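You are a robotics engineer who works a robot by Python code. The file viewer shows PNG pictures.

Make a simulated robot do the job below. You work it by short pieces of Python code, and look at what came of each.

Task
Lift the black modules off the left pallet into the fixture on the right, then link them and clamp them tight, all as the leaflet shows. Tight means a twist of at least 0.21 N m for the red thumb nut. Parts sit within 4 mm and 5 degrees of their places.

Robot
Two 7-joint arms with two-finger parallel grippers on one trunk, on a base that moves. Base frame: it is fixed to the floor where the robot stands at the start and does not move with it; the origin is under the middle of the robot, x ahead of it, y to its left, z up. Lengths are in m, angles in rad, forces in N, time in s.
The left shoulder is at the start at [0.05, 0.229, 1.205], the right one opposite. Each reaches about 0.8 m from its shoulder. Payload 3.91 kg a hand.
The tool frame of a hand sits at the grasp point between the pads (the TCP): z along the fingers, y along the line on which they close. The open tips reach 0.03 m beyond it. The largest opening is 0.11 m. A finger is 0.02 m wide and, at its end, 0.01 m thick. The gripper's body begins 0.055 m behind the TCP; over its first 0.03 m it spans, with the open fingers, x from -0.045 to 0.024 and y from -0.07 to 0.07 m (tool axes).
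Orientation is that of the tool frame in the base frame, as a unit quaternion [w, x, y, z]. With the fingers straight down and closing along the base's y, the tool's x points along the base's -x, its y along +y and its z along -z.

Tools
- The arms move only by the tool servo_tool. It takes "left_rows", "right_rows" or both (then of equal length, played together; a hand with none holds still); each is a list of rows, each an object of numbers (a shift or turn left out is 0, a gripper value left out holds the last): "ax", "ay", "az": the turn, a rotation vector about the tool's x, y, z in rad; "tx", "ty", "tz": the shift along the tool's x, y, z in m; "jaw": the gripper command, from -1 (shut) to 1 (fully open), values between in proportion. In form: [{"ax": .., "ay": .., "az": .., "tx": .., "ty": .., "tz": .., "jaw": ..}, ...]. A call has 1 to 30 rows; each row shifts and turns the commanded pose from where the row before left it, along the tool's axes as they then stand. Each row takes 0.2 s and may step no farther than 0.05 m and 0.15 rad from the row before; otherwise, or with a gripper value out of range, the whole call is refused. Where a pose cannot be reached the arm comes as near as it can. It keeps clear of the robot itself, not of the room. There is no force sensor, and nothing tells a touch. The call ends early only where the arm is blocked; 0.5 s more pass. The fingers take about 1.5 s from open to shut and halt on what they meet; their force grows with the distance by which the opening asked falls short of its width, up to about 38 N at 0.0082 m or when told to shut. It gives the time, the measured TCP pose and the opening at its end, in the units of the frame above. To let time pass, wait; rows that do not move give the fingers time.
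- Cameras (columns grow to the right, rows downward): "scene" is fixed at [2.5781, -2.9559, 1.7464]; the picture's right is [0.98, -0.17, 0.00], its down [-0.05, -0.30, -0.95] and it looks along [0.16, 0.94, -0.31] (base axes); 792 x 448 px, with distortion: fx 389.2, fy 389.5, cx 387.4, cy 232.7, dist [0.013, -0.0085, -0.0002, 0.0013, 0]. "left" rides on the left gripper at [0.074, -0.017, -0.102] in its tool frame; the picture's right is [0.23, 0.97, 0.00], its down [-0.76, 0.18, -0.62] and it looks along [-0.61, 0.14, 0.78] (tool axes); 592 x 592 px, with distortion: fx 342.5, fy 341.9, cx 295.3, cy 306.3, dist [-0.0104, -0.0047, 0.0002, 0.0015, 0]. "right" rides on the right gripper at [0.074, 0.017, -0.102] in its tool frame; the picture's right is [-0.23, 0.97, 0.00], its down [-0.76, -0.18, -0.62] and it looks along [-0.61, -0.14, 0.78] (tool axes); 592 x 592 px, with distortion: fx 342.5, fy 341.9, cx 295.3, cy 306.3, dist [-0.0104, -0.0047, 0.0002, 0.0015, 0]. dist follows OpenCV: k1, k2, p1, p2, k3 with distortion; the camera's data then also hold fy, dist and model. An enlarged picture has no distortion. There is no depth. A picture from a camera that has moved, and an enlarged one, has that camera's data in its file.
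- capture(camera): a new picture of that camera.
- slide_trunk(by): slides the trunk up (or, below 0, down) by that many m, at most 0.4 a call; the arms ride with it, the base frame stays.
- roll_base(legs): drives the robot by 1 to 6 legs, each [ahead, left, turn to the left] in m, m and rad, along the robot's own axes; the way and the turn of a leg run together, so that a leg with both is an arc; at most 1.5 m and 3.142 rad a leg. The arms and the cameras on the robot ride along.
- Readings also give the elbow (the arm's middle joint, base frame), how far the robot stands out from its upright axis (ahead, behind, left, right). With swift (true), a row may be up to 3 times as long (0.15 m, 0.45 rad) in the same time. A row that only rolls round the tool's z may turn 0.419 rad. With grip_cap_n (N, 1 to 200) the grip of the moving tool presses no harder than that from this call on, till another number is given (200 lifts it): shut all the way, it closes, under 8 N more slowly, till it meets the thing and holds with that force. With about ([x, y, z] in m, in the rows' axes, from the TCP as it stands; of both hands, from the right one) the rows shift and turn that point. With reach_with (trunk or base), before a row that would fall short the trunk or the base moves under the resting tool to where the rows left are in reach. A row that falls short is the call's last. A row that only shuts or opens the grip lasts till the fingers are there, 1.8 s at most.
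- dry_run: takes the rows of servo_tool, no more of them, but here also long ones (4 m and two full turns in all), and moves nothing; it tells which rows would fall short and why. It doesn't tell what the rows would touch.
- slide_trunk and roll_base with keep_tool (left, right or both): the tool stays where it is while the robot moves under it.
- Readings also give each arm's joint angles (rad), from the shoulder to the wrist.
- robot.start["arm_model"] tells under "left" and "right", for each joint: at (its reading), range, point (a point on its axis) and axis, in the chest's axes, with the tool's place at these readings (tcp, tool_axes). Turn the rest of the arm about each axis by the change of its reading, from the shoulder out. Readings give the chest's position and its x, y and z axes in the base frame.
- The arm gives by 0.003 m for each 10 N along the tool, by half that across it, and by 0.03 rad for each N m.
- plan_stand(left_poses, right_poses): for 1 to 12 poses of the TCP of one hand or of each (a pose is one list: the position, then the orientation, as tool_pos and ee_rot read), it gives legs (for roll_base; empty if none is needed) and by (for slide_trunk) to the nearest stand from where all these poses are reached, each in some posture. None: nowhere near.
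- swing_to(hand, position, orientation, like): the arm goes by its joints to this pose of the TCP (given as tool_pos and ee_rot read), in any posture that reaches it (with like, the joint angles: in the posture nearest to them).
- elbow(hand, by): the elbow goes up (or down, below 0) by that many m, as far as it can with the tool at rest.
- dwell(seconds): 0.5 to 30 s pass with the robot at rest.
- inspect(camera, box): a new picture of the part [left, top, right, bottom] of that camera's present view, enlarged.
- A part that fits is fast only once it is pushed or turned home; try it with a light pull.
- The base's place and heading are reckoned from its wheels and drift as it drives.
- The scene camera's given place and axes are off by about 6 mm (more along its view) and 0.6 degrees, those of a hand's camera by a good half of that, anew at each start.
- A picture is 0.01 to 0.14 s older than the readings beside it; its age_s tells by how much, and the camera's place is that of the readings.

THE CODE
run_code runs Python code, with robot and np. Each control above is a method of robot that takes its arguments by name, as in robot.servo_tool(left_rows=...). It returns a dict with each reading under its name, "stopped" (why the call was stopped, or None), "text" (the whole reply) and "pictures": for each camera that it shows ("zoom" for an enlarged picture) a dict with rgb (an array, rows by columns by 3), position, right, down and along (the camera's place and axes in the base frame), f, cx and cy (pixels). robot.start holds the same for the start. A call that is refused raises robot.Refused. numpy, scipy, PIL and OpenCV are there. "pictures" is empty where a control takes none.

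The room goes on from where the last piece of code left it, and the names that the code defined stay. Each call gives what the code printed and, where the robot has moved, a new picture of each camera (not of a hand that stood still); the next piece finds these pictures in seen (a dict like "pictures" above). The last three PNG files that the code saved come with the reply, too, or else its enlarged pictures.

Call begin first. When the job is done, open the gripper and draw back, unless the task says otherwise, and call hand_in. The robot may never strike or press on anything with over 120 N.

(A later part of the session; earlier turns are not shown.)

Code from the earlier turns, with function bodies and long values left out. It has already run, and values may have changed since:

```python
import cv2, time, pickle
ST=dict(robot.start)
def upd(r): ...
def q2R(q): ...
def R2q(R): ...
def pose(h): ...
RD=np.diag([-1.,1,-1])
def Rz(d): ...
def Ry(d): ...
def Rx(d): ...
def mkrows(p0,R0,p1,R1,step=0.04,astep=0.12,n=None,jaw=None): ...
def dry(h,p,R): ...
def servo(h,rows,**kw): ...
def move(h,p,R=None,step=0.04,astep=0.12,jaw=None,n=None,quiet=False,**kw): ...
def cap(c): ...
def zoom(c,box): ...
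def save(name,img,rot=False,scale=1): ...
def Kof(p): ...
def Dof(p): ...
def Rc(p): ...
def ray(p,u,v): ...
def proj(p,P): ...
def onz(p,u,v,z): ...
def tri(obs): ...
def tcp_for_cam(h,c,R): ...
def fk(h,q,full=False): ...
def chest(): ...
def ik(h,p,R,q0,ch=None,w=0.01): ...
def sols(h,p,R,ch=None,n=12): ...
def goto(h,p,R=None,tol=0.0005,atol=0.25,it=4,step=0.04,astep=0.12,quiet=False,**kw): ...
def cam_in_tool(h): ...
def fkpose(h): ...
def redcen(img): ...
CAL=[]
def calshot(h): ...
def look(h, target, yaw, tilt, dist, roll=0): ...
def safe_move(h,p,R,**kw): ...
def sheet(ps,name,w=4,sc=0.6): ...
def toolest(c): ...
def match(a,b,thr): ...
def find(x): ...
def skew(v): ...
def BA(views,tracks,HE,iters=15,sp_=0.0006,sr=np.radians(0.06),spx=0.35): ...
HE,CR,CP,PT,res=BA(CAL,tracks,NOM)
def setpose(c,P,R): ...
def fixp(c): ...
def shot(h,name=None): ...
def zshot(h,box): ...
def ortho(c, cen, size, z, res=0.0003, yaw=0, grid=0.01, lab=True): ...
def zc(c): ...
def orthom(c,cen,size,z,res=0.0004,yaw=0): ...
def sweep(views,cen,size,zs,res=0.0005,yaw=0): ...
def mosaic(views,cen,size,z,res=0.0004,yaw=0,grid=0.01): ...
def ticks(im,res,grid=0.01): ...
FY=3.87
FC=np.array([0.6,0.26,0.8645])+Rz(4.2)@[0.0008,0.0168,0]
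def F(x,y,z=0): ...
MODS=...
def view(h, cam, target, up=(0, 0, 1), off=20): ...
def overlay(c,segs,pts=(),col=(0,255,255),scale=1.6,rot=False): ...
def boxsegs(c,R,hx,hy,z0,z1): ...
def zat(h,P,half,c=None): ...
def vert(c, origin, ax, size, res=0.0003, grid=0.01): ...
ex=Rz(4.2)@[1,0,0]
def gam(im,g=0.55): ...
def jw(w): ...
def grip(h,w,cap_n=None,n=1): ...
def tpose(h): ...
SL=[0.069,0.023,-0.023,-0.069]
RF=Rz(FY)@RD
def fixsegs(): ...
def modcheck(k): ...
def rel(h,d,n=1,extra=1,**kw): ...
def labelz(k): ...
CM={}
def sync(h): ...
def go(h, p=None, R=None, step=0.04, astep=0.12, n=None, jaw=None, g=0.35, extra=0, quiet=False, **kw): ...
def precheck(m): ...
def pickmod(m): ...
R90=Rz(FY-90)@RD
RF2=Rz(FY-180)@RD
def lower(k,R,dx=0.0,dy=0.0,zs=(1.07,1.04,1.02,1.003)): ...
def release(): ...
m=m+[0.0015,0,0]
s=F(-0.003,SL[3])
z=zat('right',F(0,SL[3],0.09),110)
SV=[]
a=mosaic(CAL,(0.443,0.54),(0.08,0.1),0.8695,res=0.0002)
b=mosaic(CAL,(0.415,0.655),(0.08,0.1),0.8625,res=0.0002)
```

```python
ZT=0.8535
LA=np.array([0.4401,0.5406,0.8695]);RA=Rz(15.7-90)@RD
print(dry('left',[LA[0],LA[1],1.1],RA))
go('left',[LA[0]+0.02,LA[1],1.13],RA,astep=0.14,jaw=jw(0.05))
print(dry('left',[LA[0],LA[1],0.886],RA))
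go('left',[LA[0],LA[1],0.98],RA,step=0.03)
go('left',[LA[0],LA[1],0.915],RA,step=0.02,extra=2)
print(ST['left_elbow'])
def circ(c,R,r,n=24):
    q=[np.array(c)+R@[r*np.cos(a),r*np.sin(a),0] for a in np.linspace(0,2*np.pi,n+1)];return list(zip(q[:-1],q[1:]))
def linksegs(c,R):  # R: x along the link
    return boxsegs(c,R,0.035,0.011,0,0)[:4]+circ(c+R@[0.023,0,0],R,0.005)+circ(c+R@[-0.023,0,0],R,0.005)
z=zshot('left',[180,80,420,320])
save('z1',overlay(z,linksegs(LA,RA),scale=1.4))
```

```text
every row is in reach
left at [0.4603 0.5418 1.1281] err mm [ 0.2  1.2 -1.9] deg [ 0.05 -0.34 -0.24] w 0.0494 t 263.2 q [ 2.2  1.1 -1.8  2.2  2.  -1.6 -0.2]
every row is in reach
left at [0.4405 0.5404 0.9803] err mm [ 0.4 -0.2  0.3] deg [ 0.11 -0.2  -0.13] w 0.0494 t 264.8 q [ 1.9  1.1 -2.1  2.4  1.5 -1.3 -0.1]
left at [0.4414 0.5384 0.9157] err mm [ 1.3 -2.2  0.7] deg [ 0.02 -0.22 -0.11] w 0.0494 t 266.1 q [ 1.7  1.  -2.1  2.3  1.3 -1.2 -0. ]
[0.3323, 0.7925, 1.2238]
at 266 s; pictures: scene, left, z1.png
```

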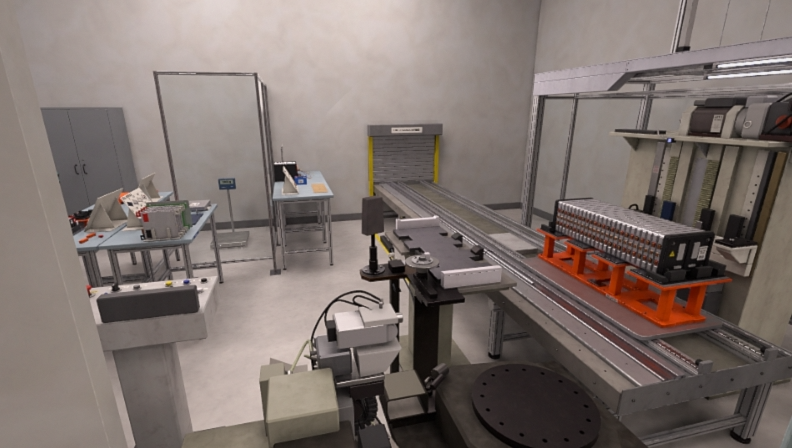

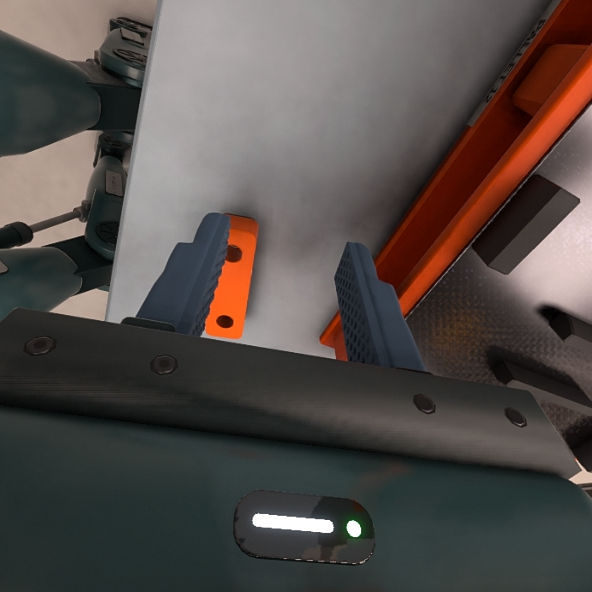

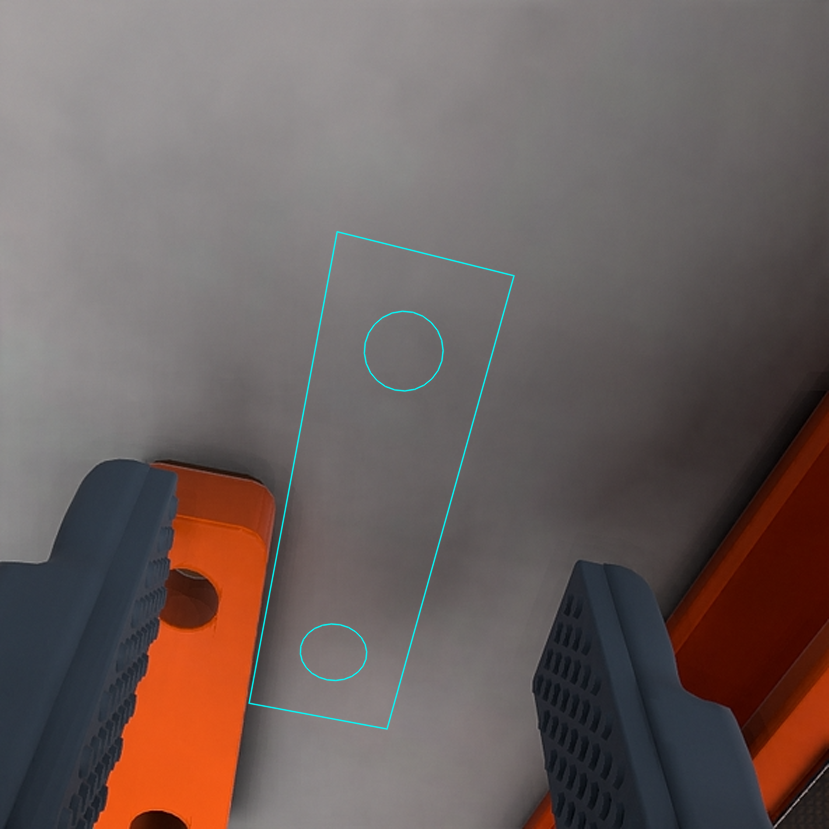

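```python
c=shot('left')
print('now holes',onz(c,233,254,0.8695),onz(c,224.5,322,0.8695))
print('last survey holes',onz(SV[-1],548.5,86,0.8695),onz(SV[-1],590,85,0.8695))
print('pallet corner now',onz(c,320,340,0.904),'survey',onz(SV[-1],497,121,0.904))
print('table edge now',onz(c,106,310,ZT),onz(c,157,5,ZT))
print(ST['text'])
sheet(SV+[c],'sheet',w=3,sc=0.7)
```

```text
now holes [0.4236 0.5158 0.8695] [0.4366 0.4715 0.8695]
last survey holes [0.446  0.5174 0.8695] [0.4338 0.5611 0.8695]
pallet corner now [0.4737 0.5132 0.904 ] survey [0.4963 0.4589 0.904 ]
table edge now [0.3706 0.4309 0.8535] [0.3601 0.59   0.8535]
clock: 266.1
left_tool_pos: [0.4414, 0.5388, 0.9157]
left_ee_rot: [0.001, 0.605, 0.797, 0.001]
left_grip_width: 0.0494
left_joint angles: [1.723, 1.012, -2.149, 2.297, 1.318, -1.183, -0.049]
left_elbow: [0.3323, 0.7925, 1.2238]
right_tool_pos: [0.5883, 0.0362, 1.0628]
right_ee_rot: [-0.501, 0.498, 0.464, 0.534]
right_grip_width: 0.1099
right_joint angles: [1.218, 1.319, -1.644, 1.548, 0.143, 1.26, -2.033]
right_elbow: [0.3094, -0.218, 1.1686]
left joints allow a turn about the tool's z of: [2.967, -3.142]
trunk travel left (down, up): [-0.427, 0.076]
robot x, y, heading: [0.1363, 0.2945, 0.064]
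stands out: [0.504, 0.295, 0.55, 0.578]
chest position: [0.1369, 0.2972, 1.207]
chest axes: [[0.9981, 0.0623, 0.0], [-0.0623, 0.9981, 0.0001], [0.0, -0.0001, 1.0]]
at 266 s; pictures: sheet.png
```

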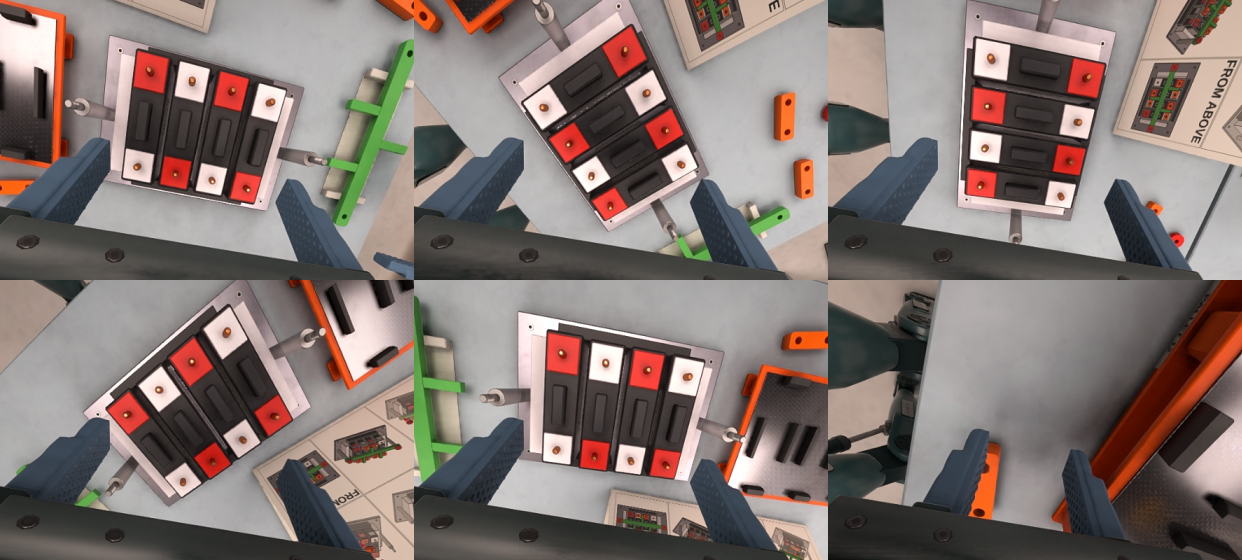

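```python
print('stop now',onz(c,555,205,0.928),onz(c,500,265,0.928),'expected',MODS[1]-0.081*ex)
a=mosaic([k for k in CAL if k['h']=='left'],(0.47,0.55),(0.2,0.24),0.905,res=0.0004);b=mosaic([c],(0.47,0.55),(0.2,0.24),0.905,res=0.0004)
a2=mosaic([k for k in CAL if k['h']=='left'],(0.47,0.55),(0.2,0.24),0.8695,res=0.0004);b2=mosaic([c],(0.47,0.55),(0.2,0.24),0.8695,res=0.0004)
save('m1',gam(np.vstack([np.hstack([a,b]),np.hstack([a2,b2])])))
r=shot('right');save('z1',r,scale=1.5)
```

```text
stop now [0.4906 0.6086 0.928 ] [0.4928 0.5874 0.928 ] expected [0.5023 0.5976 1.008 ]
at 266 s; pictures: m1.png, z1.png
```

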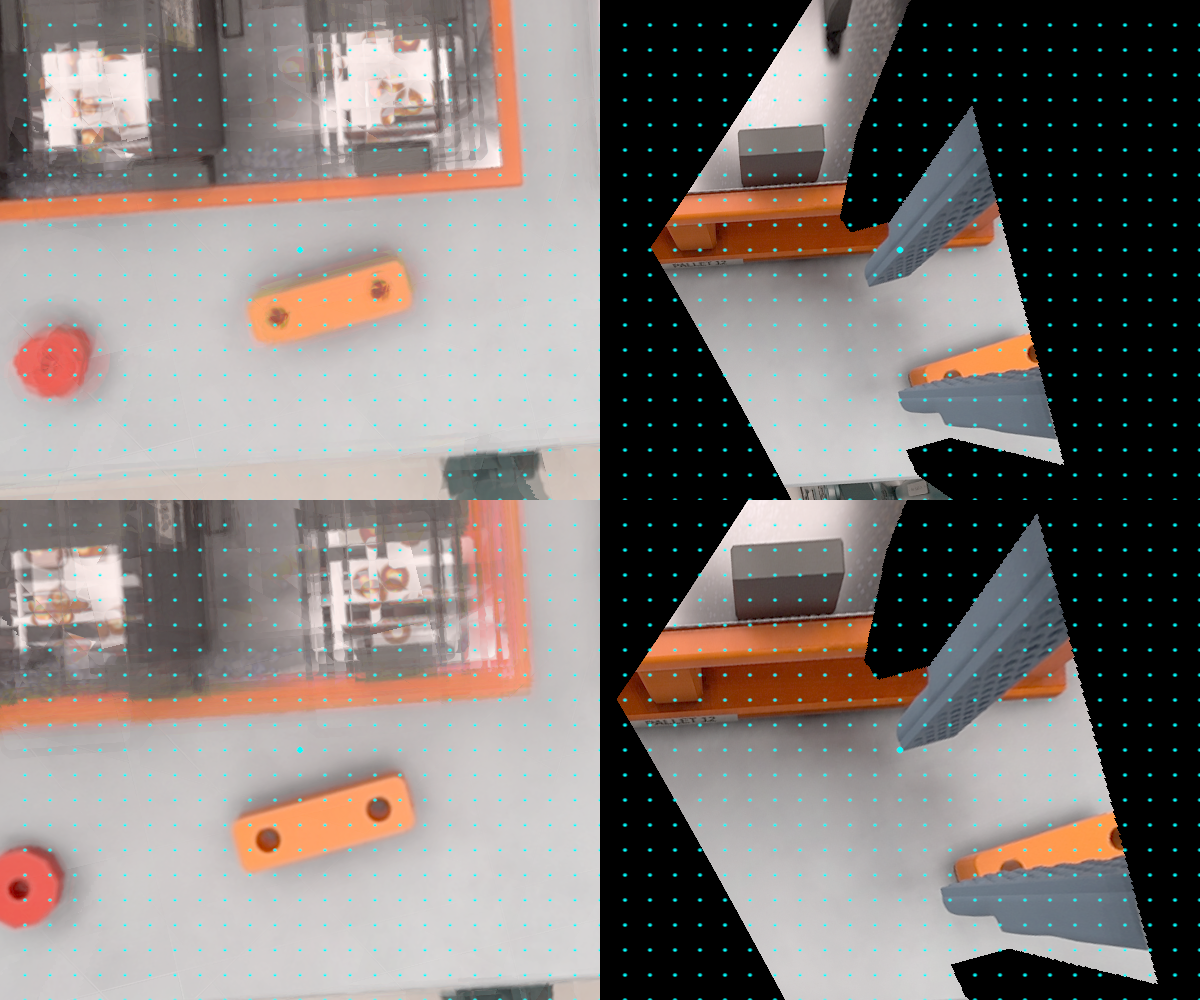

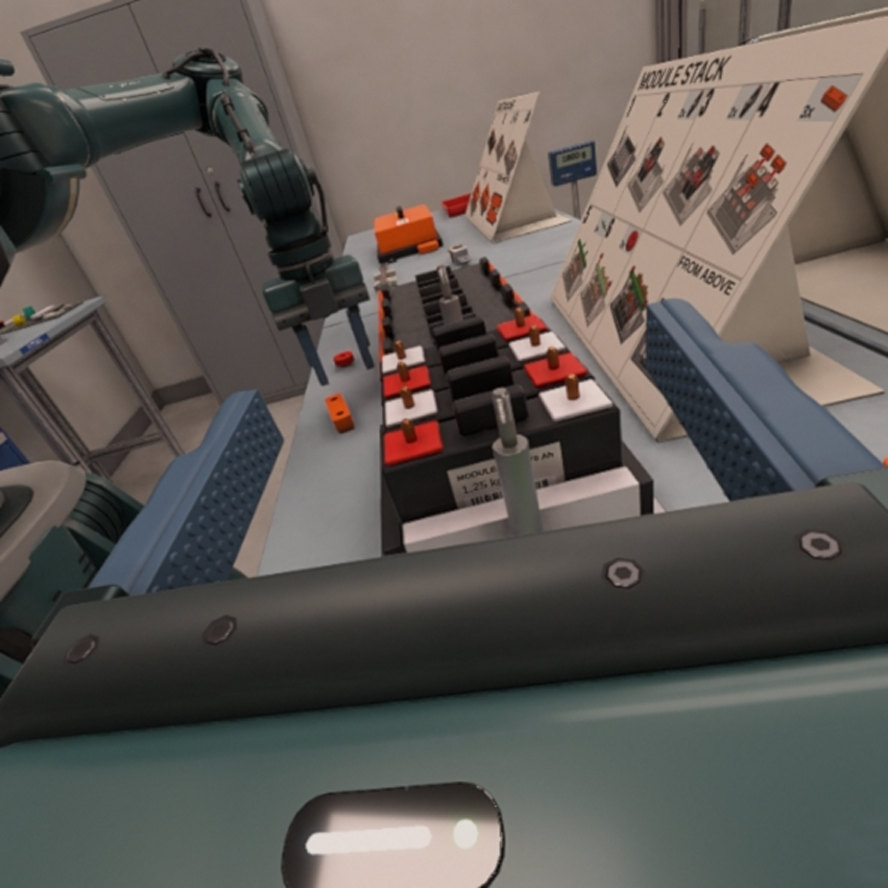

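```python
def findlink(c,guess,z=None,size=0.11):
    z=LA[2] if z is None else z
    res=0.0002;im,m=orthom(c,guess,(size,size),z,res);f=im.astype(float)
    o=((f[...,0]>1.6*f[...,2])&(f[...,0]>0.72*np.percentile(f[...,0][f[...,0]>1.8*f[...,2]+10],80))).astype(np.uint8)
    o=cv2.morphologyEx(o,cv2.MORPH_OPEN,np.ones((3,3)))
    cs,hi=cv2.findContours(o,cv2.RETR_CCOMP,cv2.CHAIN_APPROX_NONE);H=[];n=im.shape[0]
    for k,hh in zip(cs,hi[0]):
        if hh[3]>=0 and 1200<cv2.contourArea(k)<3000:
            (u,v),r=cv2.minEnclosingCircle(k);H.append(np.array([guess[0]+((n-1)/2-v)*res,guess[1]+((n-1)/2-u)*res,z]));cv2.circle(im,(int(u),int(v)),int(r),(0,255,255),1)
    return H,im
LA=np.array([0.4301,0.4937,0.8695]);RA=Rz(16.3-90)@RD
go('left',[LA[0],LA[1],0.925],RA,step=0.02,extra=2)
z=zshot('left',[180,80,420,320])
H,im=findlink(z,LA);print(H)
save('z1',overlay(z,linksegs(LA,RA),scale=1.2));save('z2',im)
```

```text
left at [0.4307 0.4949 0.9266] err mm [0.6 1.2 1.6] deg [-0.3   0.31 -0.22] w 0.0494 t 267.5 q [ 1.7  0.9 -2.1  2.3  1.3 -1.2  0.1]
[array([0.4175, 0.4797, 0.8695])]
at 267 s; pictures: scene, left, z1.png, z2.png
```

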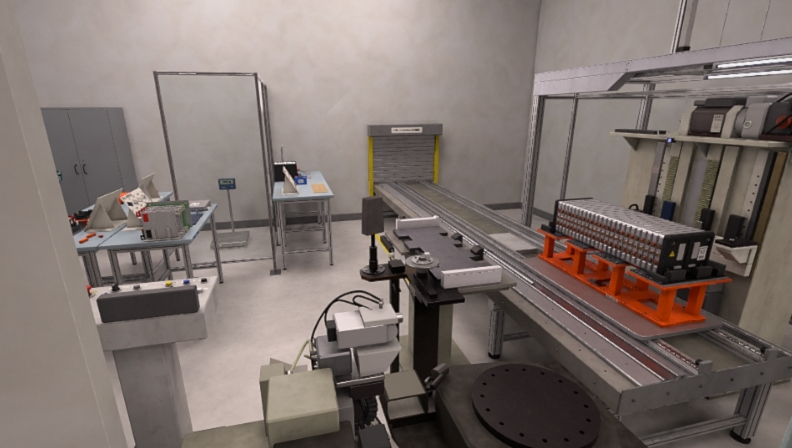

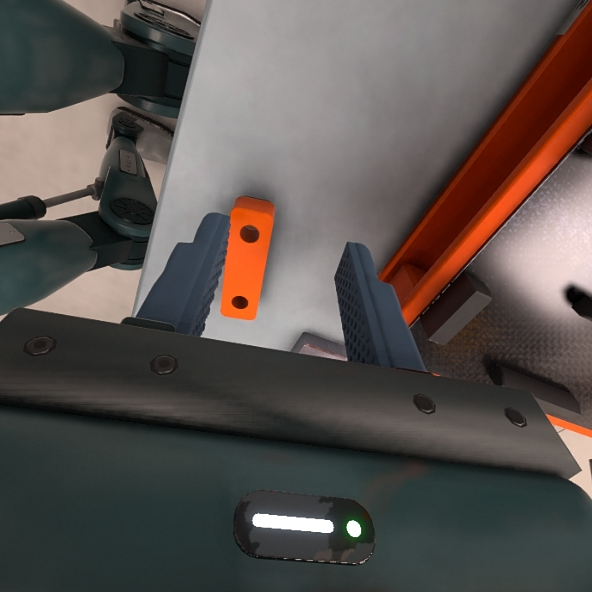

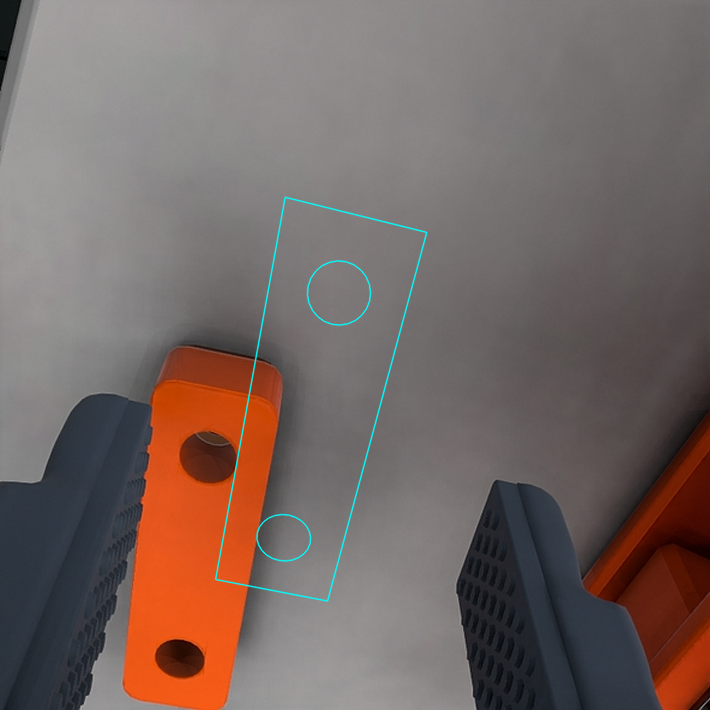

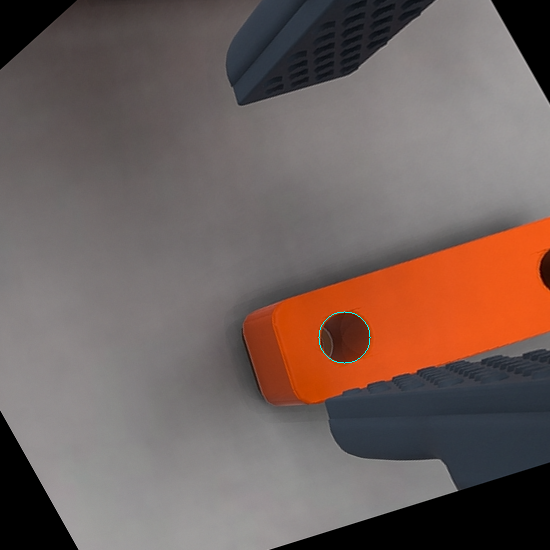

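```python
for i in range(3):
    c=shot('left');H,im=findlink(c,[0.422,0.455],size=0.16);print(ST['clock'],H)
    upd(robot.dwell(seconds=0.5))
save('z2',im)
```

```text
267.5 [array([0.4174, 0.4797, 0.8695]), array([0.431 , 0.4359, 0.8695])]
268.0 [array([0.4172, 0.4794, 0.8695]), array([0.4308, 0.4357, 0.8695])]
268.5 [array([0.4173, 0.4796, 0.8695]), array([0.4308, 0.4359, 0.8695])]
at 269 s; pictures: scene, z2.png
```

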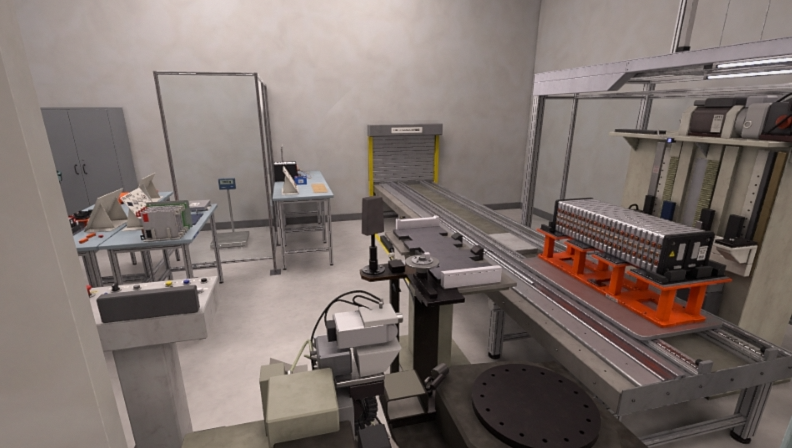

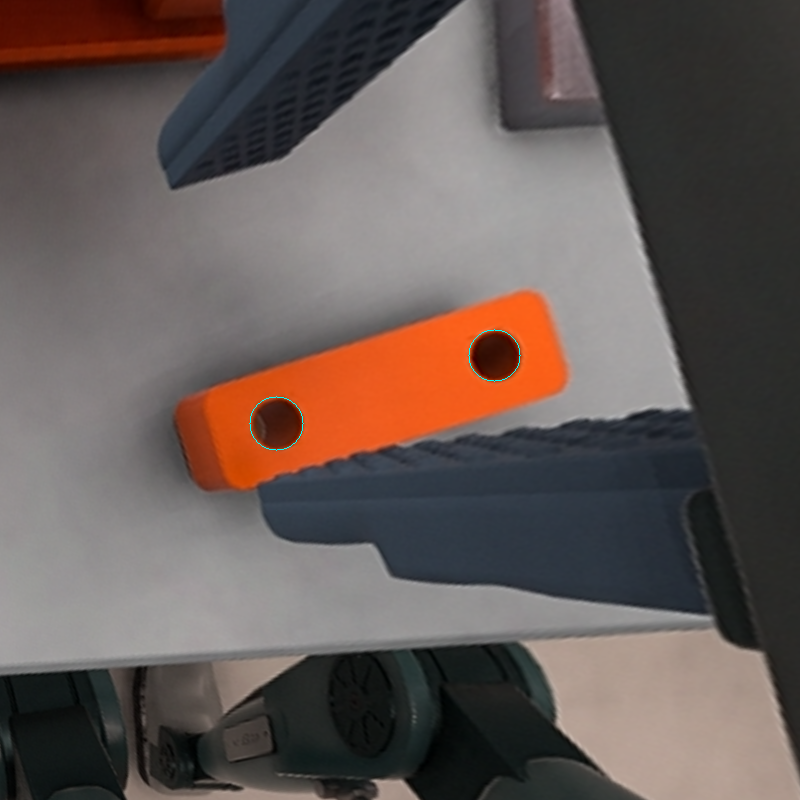

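```python
def linkpose(H):
    H=sorted(H,key=lambda p:p[1]);d=H[1]-H[0];return (H[0]+H[1])/2,np.degrees(np.arctan2(-d[0],d[1])),np.linalg.norm(d)
LA,ya,dd=linkpose(H);print(LA,ya,dd);RA=Rz(ya-90)@RD
go('left',[LA[0],LA[1],0.915],RA,step=0.02,extra=3)
z=zshot('left',[180,80,420,320])
H,im=findlink(z,LA);print(linkpose(H),z['te'][0])
save('z1',overlay(z,linksegs(LA,RA),scale=1.2))
```

```text
[0.424  0.4578 0.8695] 17.2287533260991 0.04574573344656482
left at [0.4241 0.4579 0.9162] err mm [0.1 0.2 1.2] deg [-0.07  0.15 -0.27] w 0.0494 t 270.0 q [ 1.6  0.7 -2.1  2.3  1.3 -1.2  0.3]
(array([0.4245, 0.4577, 0.8695]), np.float64(17.47546296046138), np.float64(0.04574315517695259)) [0.4244 0.459  0.9155]
at 270 s; pictures: scene, left, z1.png
```

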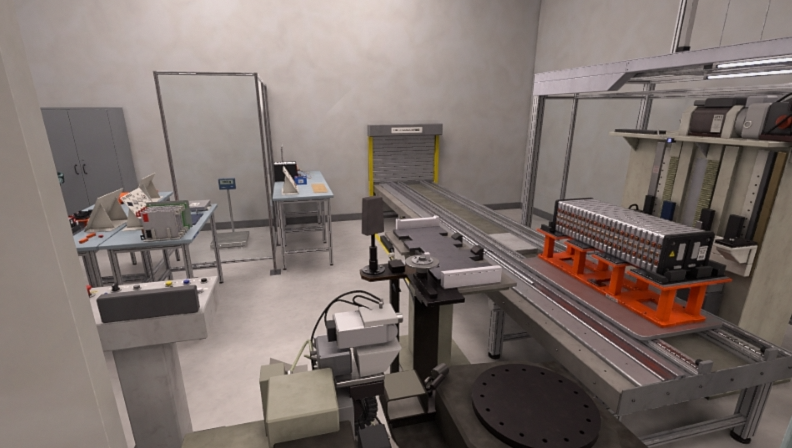

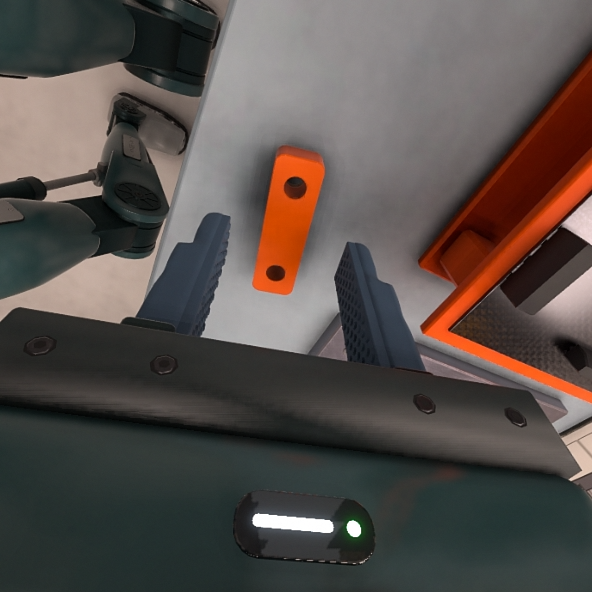

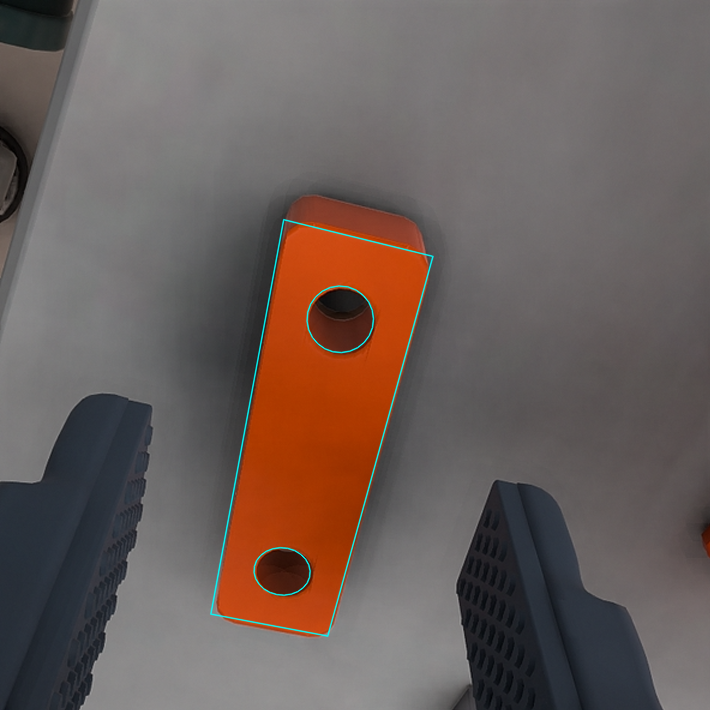

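```python
def toolpic(z):
    # the same picture with the camera given in a frame fixed to the tool (origin TCP, z up = -tool z, x = -tool x)
    h=z['h'];d=dict(z);setpose(d,RD@HE[h][1],RD@HE[h][0]);return d
def held_link(h,ztop):
    z=zshot(h,[180,100,420,340]);t=toolpic(z);H,im=findlink(t,[0,0],z=ztop,size=0.1);return H,im
go('left',[LA[0],LA[1],0.8875],RA,step=0.01,extra=2)
grip('left',0.0,n=2)
zt=LA[2]-tpose('left')[0][2];print('link top below TCP',zt)
go('left',[LA[0],LA[1],0.92],RA,step=0.015,extra=1)
H,im=held_link('left',zt);print(H);save('z1',im)
go('left',[LA[0],LA[1],1.08],RA,step=0.04)
```

```text
left at [0.4245 0.4575 0.8861] err mm [ 0.5 -0.3 -1.4] deg [-0.06  0.18  0.26] w 0.0494 t 271.1 q [ 1.6  0.7 -2.1  2.3  1.2 -1.2  0.3]
left width 0.0211
link top below TCP -0.016684934963989706
left at [0.4237 0.4571 0.9194] err mm [-0.3 -0.7 -0.6] deg [-0.03  0.19  0.33] w 0.0211 t 273.5 q [ 1.6  0.7 -2.   2.3  1.3 -1.2  0.3]
[array([-0.0219,  0.0004, -0.0167]), array([ 0.0238,  0.0005, -0.0167])]
left at [0.4239 0.4552 1.0785] err mm [-0.1 -2.6 -1.5] deg [-0.14  0.05 -0.28] w 0.0211 t 275.1 q [ 2.   0.8 -1.8  2.4  1.9 -1.4  0.2]
at 275 s; pictures: scene, left, z1.png
```

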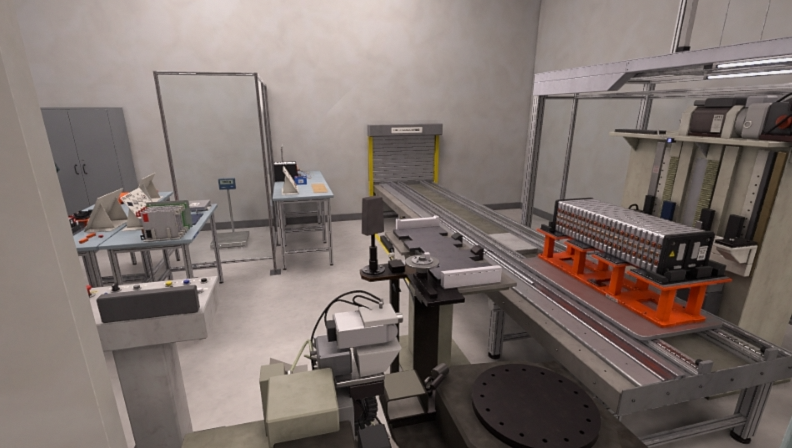

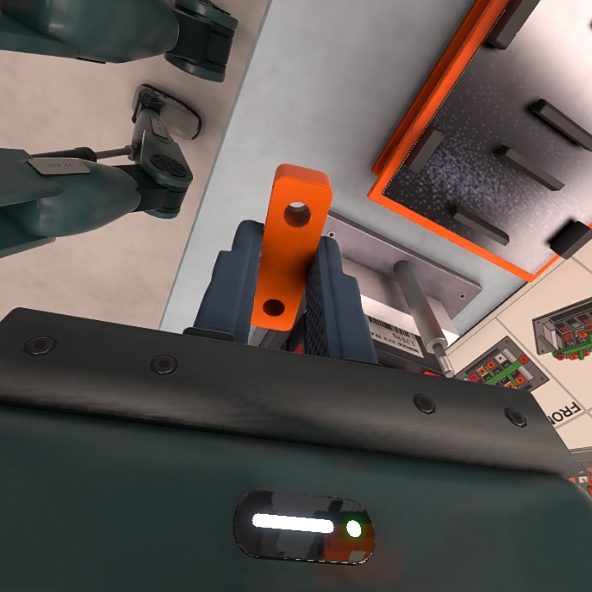

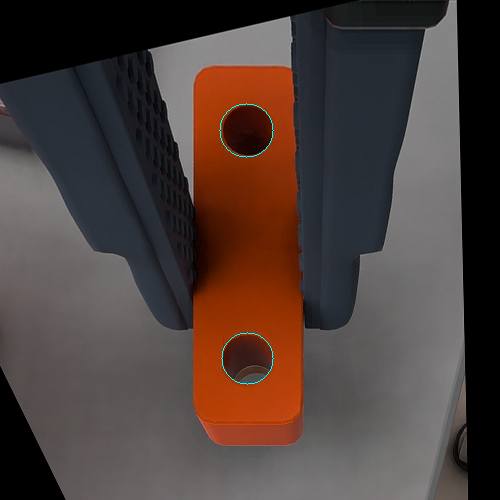

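```python
STUD={('f',0):(50.6,69.4),('f',1):(51.2,23.5),('f',2):(51.9,-22.1),('f',3):(50.4,-68.1),('n',0):(-52.9,69.1),('n',1):(-52.4,23.6),('n',2):(-51.9,-22.0),('n',3):(-53.1,-68.0)}
def stud(k,z=0.9655): a,b=STUD[k];return F(a/1000,b/1000,z-FC[2])
def linktarget(k1,k2,off,side=-90):
    c,ya,_=linkpose([stud(k1),stud(k2)]);Y=Rz(ya+side);return c-Y@[off[0],off[1],0],Y@RD
T1,R1=linktarget(('f',0),('f',1),(0.0014,0.0005));print(T1)
go('left',[T1[0],T1[1],1.08],R1)
go('left',[T1[0],T1[1],1.019],R1,step=0.015,extra=2)
def linkcheck(h,k1,k2,obs):
    z=zshot(h,[170,100,430,360])
    sg=[]
    for k in STUD: sg+=circ(stud(k),np.eye(3),0.004,12)+circ(stud(k,0.979),np.eye(3),0.002,12)
    save('z2',gam(overlay(z,sg,scale=1.4),0.7))
    if obs:
        c=(stud(k1)+stud(k2))/2+[0,0,0.02];z=zat(obs,c,48);save('z1',gam(z['rgb'],0.7),scale=1.3)
linkcheck('left',('f',0),('f',1),'right')
```

```text
[0.6466 0.3279 0.9655]
left at [0.645  0.3295 1.0837] err mm [-1.6  1.5  3.7] deg [ 0.24 -0.28  0.14] w 0.0211 t 277.1 q [ 1.8  0.2 -1.7  1.3  1.8 -1.5 -0.5]
left at [0.6479 0.3292 1.0177] err mm [ 1.3  1.3 -1.3] deg [ 0.18 -0.34  0.15] w 0.0211 t 278.6 q [ 1.7  0.1 -1.8  1.3  1.8 -1.4 -0.5]
at 279 s; pictures: scene, left, z2.png, z1.png
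```

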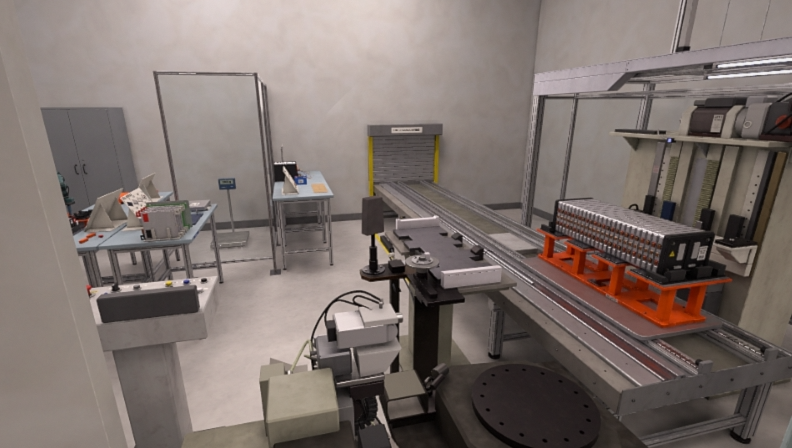

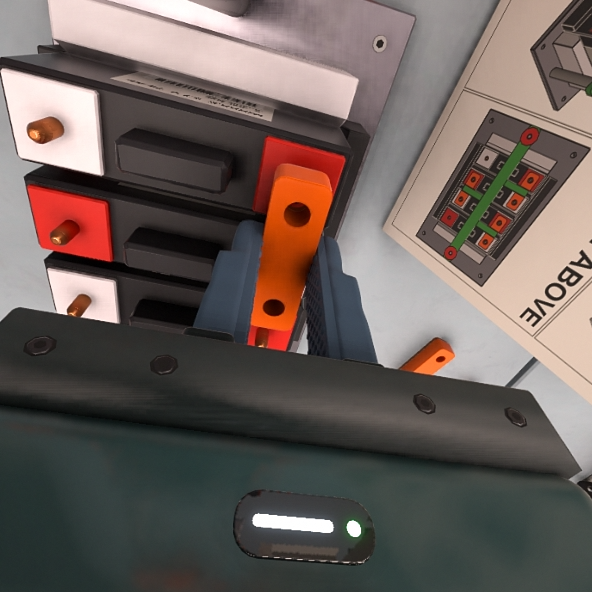

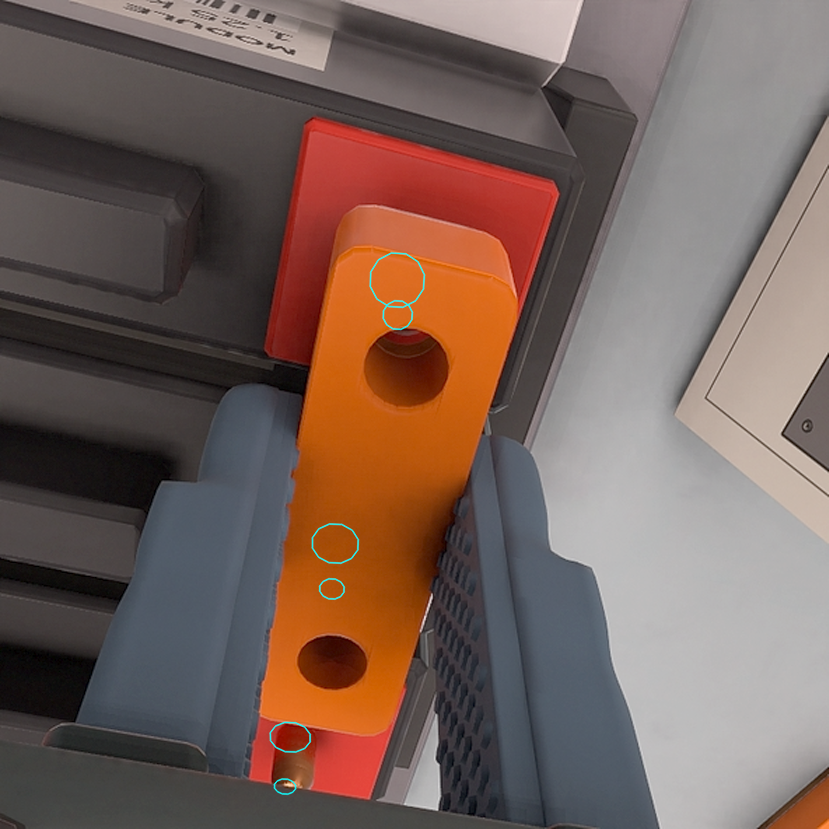

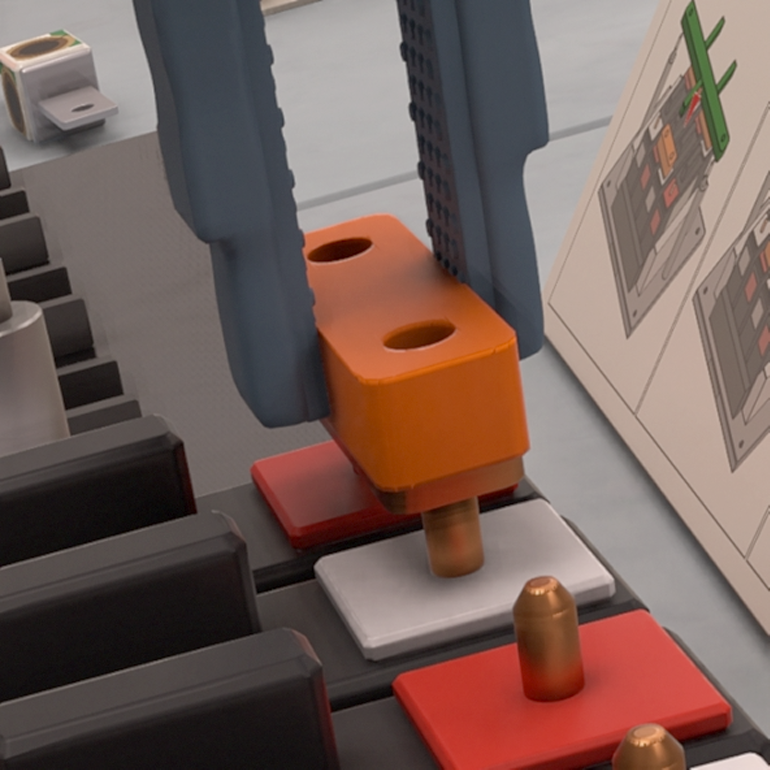

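```python
def platecheck(h,k1,k2,holes,name='z2'):
    c=shot(h);z=zshot(h,[150,60,450,360]);tp,tR=z['te'];cen=(stud(k1)+stud(k2))/2;res=0.00015
    im,_=orthom(z,cen,(0.075,0.15),0.9655,res,yaw=FY);im=np.ascontiguousarray(gam(im,0.7));Hh,W=im.shape[:2]
    def px(P):
        d=Rz(FY).T@(P-cen);return (int(round(((W-1)/2-d[1]/res)*16)),int(round(((Hh-1)/2-d[0]/res)*16)))
    for k in STUD:
        for a,b in boxsegs(stud(k),Rz(FY),0.018,0.017,0,0)[:4]: cv2.line(im,px(a),px(b),(0,255,255),1,cv2.LINE_AA,4)
        cv2.circle(im,px(stud(k)),int(0.004/res*16),(0,255,255),1,cv2.LINE_AA,4)
    out=[]
    for q in holes:
        P=tp+tR@RD@np.array(q);cv2.circle(im,px(P),int(0.005/res*16),(0,255,0),1,cv2.LINE_AA,4)
        k=min(STUD,key=lambda k:np.linalg.norm((stud(k)-P)[:2]));out.append(Rz(FY).T@(P-stud(k))*1000)
    print('hole - modelled stud (mm)',np.round(out,1));save(name,im)
HL=[(-0.0216,0.0004,-0.0334),(0.0244,0.0005,-0.0334)]
platecheck('left',('f',0),('f',1),HL)
```

```text
hole - modelled stud (mm) [[ 0.6  1.5 18. ]
 [ 0.8  1.4 17.9]]
at 279 s; pictures: z2.png
```

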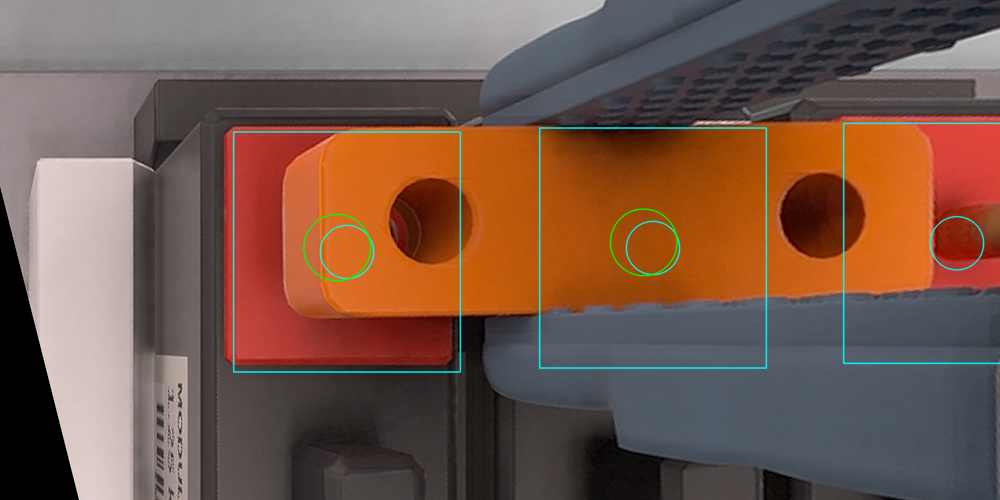

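```python
def down(h,dz,step=0.003,**kw):
    return go(h,CM[h][0]+[0,0,-dz],step=step,g=0,extra=1,**kw)
down('left',0.010)
z1=zat('right',(stud(('f',0))+stud(('f',1)))/2+[0,0,0.02],48)
if tpose('left')[0][2]-CM['left'][0][2]<0.002:
    down('left',0.0105)
z2=zat('right',(stud(('f',0))+stud(('f',1)))/2+[0,0,0.02],48)
save('z1',gam(np.hstack([z1['rgb'],z2['rgb']]),0.7))
```

```text
left at [0.647  0.329  1.0081] err mm [-0.1  0.7 -0.5] deg [ 0.17 -0.15  0.05] w 0.0211 t 279.7 q [ 1.7  0.1 -1.8  1.3  1.7 -1.4 -0.4]
left at [0.6465 0.3272 1.0025] err mm [-0.5 -1.2  4.4] deg [-0.14 -0.24  0.02] w 0.0211 t 280.8 q [ 1.7  0.1 -1.8  1.3  1.8 -1.4 -0.5]
at 281 s; pictures: scene, left, z1.png
```

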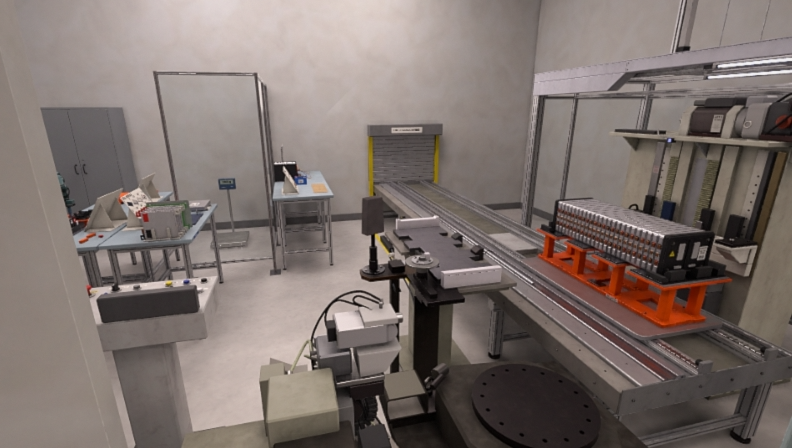

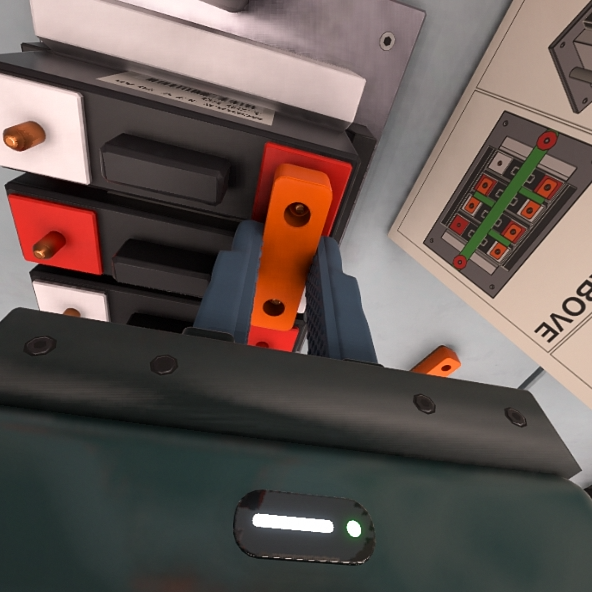

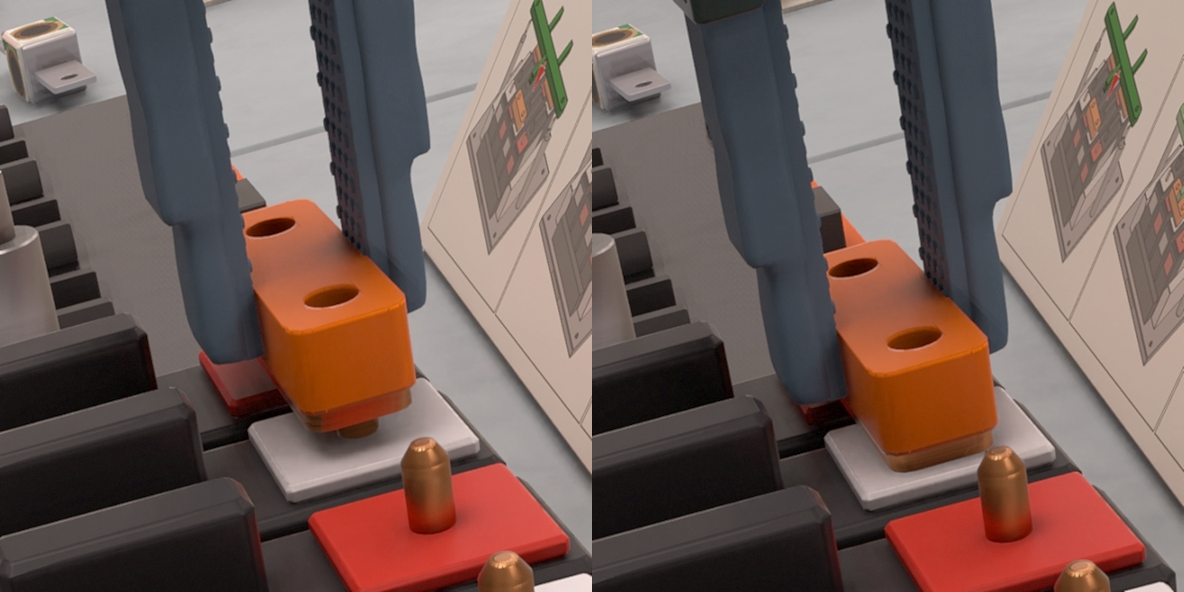

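```python
cc=(stud(('f',0))+stud(('f',1)))/2+[0,0,0.012]
down('left',0.002)
z1=zat('right',cc,40)
down('left',-0.005)
grip('left',0.036)
go('left',CM['left'][0]+[0,0,0.025],step=0.01,g=0)
z2=zat('right',cc,40)
go('left',CM['left'][0]+[0,0,0.09])
save('z1',gam(np.hstack([z1['rgb'],z2['rgb']]),0.7))
print(sweep(CAL,(0.45,0.30),(0.06,0.1),np.arange(0.84,0.865,0.0005)),sweep(CAL,(0.76,0.13),(0.06,0.08),np.arange(0.84,0.865,0.0005)))
```

```text
left at [0.6462 0.327  1.0023] err mm [-0.9 -1.4  6.2] deg [-0.15 -0.17 -0.05] w 0.0211 t 281.3 q [ 1.7  0.1 -1.8  1.3  1.8 -1.4 -0.5]
left at [0.6463 0.3276 1.0033] err mm [-0.8 -0.8  2.3] deg [-0.15 -0.16  0.  ] w 0.0211 t 282.1 q [ 1.7  0.1 -1.8  1.3  1.8 -1.4 -0.5]
left width 0.036
left at [0.6464 0.3285 1.0268] err mm [-0.6  0.1  0.7] deg [-0.13 -0.11  0.03] w 0.036 t 284.1 q [ 1.7  0.1 -1.8  1.3  1.8 -1.4 -0.5]
left at [0.6452 0.3283 1.1167] err mm [-1.8 -0.1  0.7] deg [-0.12 -0.13 -0.02] w 0.036 t 285.2 q [ 1.9  0.1 -1.7  1.2  1.9 -1.6 -0.5]
(np.float64(0.848499999999999), np.float32(0.22033215), 5) (np.float64(0.848999999999999), np.float32(0.15483318), 15)
at 285 s; pictures: scene, left, z1.png
```

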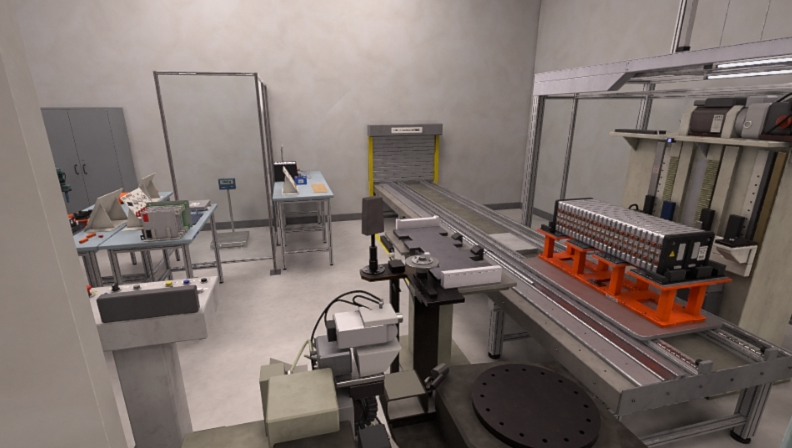

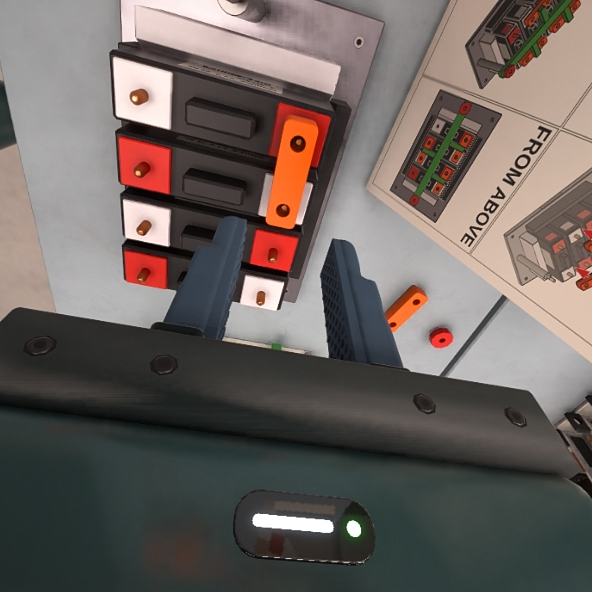

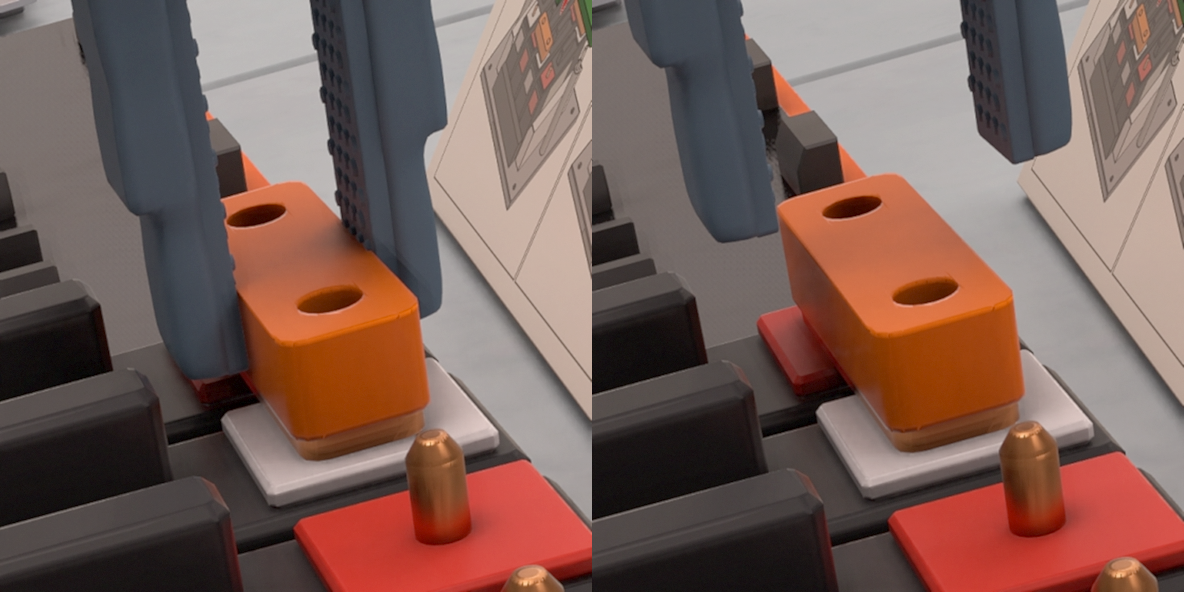

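```python
go('left',[0.52,0.55,1.17],RF,astep=0.14)
sync('right')
go('right',CM['right'][0]+[-0.03,-0.08,0.05])
p,R=view('right',[0.45,-0.22,1.10],[0.28,0.3,0.80],(0,0,-1))
print(p,dry('right',p,R))
go('right',p,R,extra=2)
c=shot('right')
save('z1',gam(vert(c,[0.3,0.2,0.75],Rz(3.87)@[1,0,0],(0.6,0.7),0.0008,grid=0.05),0.7))
```

```text
left at [0.521  0.549  1.1704] err mm [ 1.  -1.   0.4] deg [0.09 0.09 0.15] w 0.036 t 288.1 q [ 2.2  0.9 -1.9  1.9  2.  -1.7  1. ]
right at [ 0.5575 -0.0459  1.1133] err mm [-1.1 -2.6  0.5] deg [-0.13  0.01 -0.11] w 0.1099 t 289.2 q [ 1.2  1.5 -1.5  1.5  0.1  1.5 -1.9]
[ 0.414  -0.1365  1.0111] every row is in reach
right at [ 0.4119 -0.1364  1.0132] err mm [-2.   0.1  2.1] deg [ 0.3   0.33 -0.22] w 0.1099 t 290.7 q [ 1.   1.6 -1.6  1.4 -0.2  1.9 -2.3]
at 291 s; pictures: scene, right, left, z1.png
```

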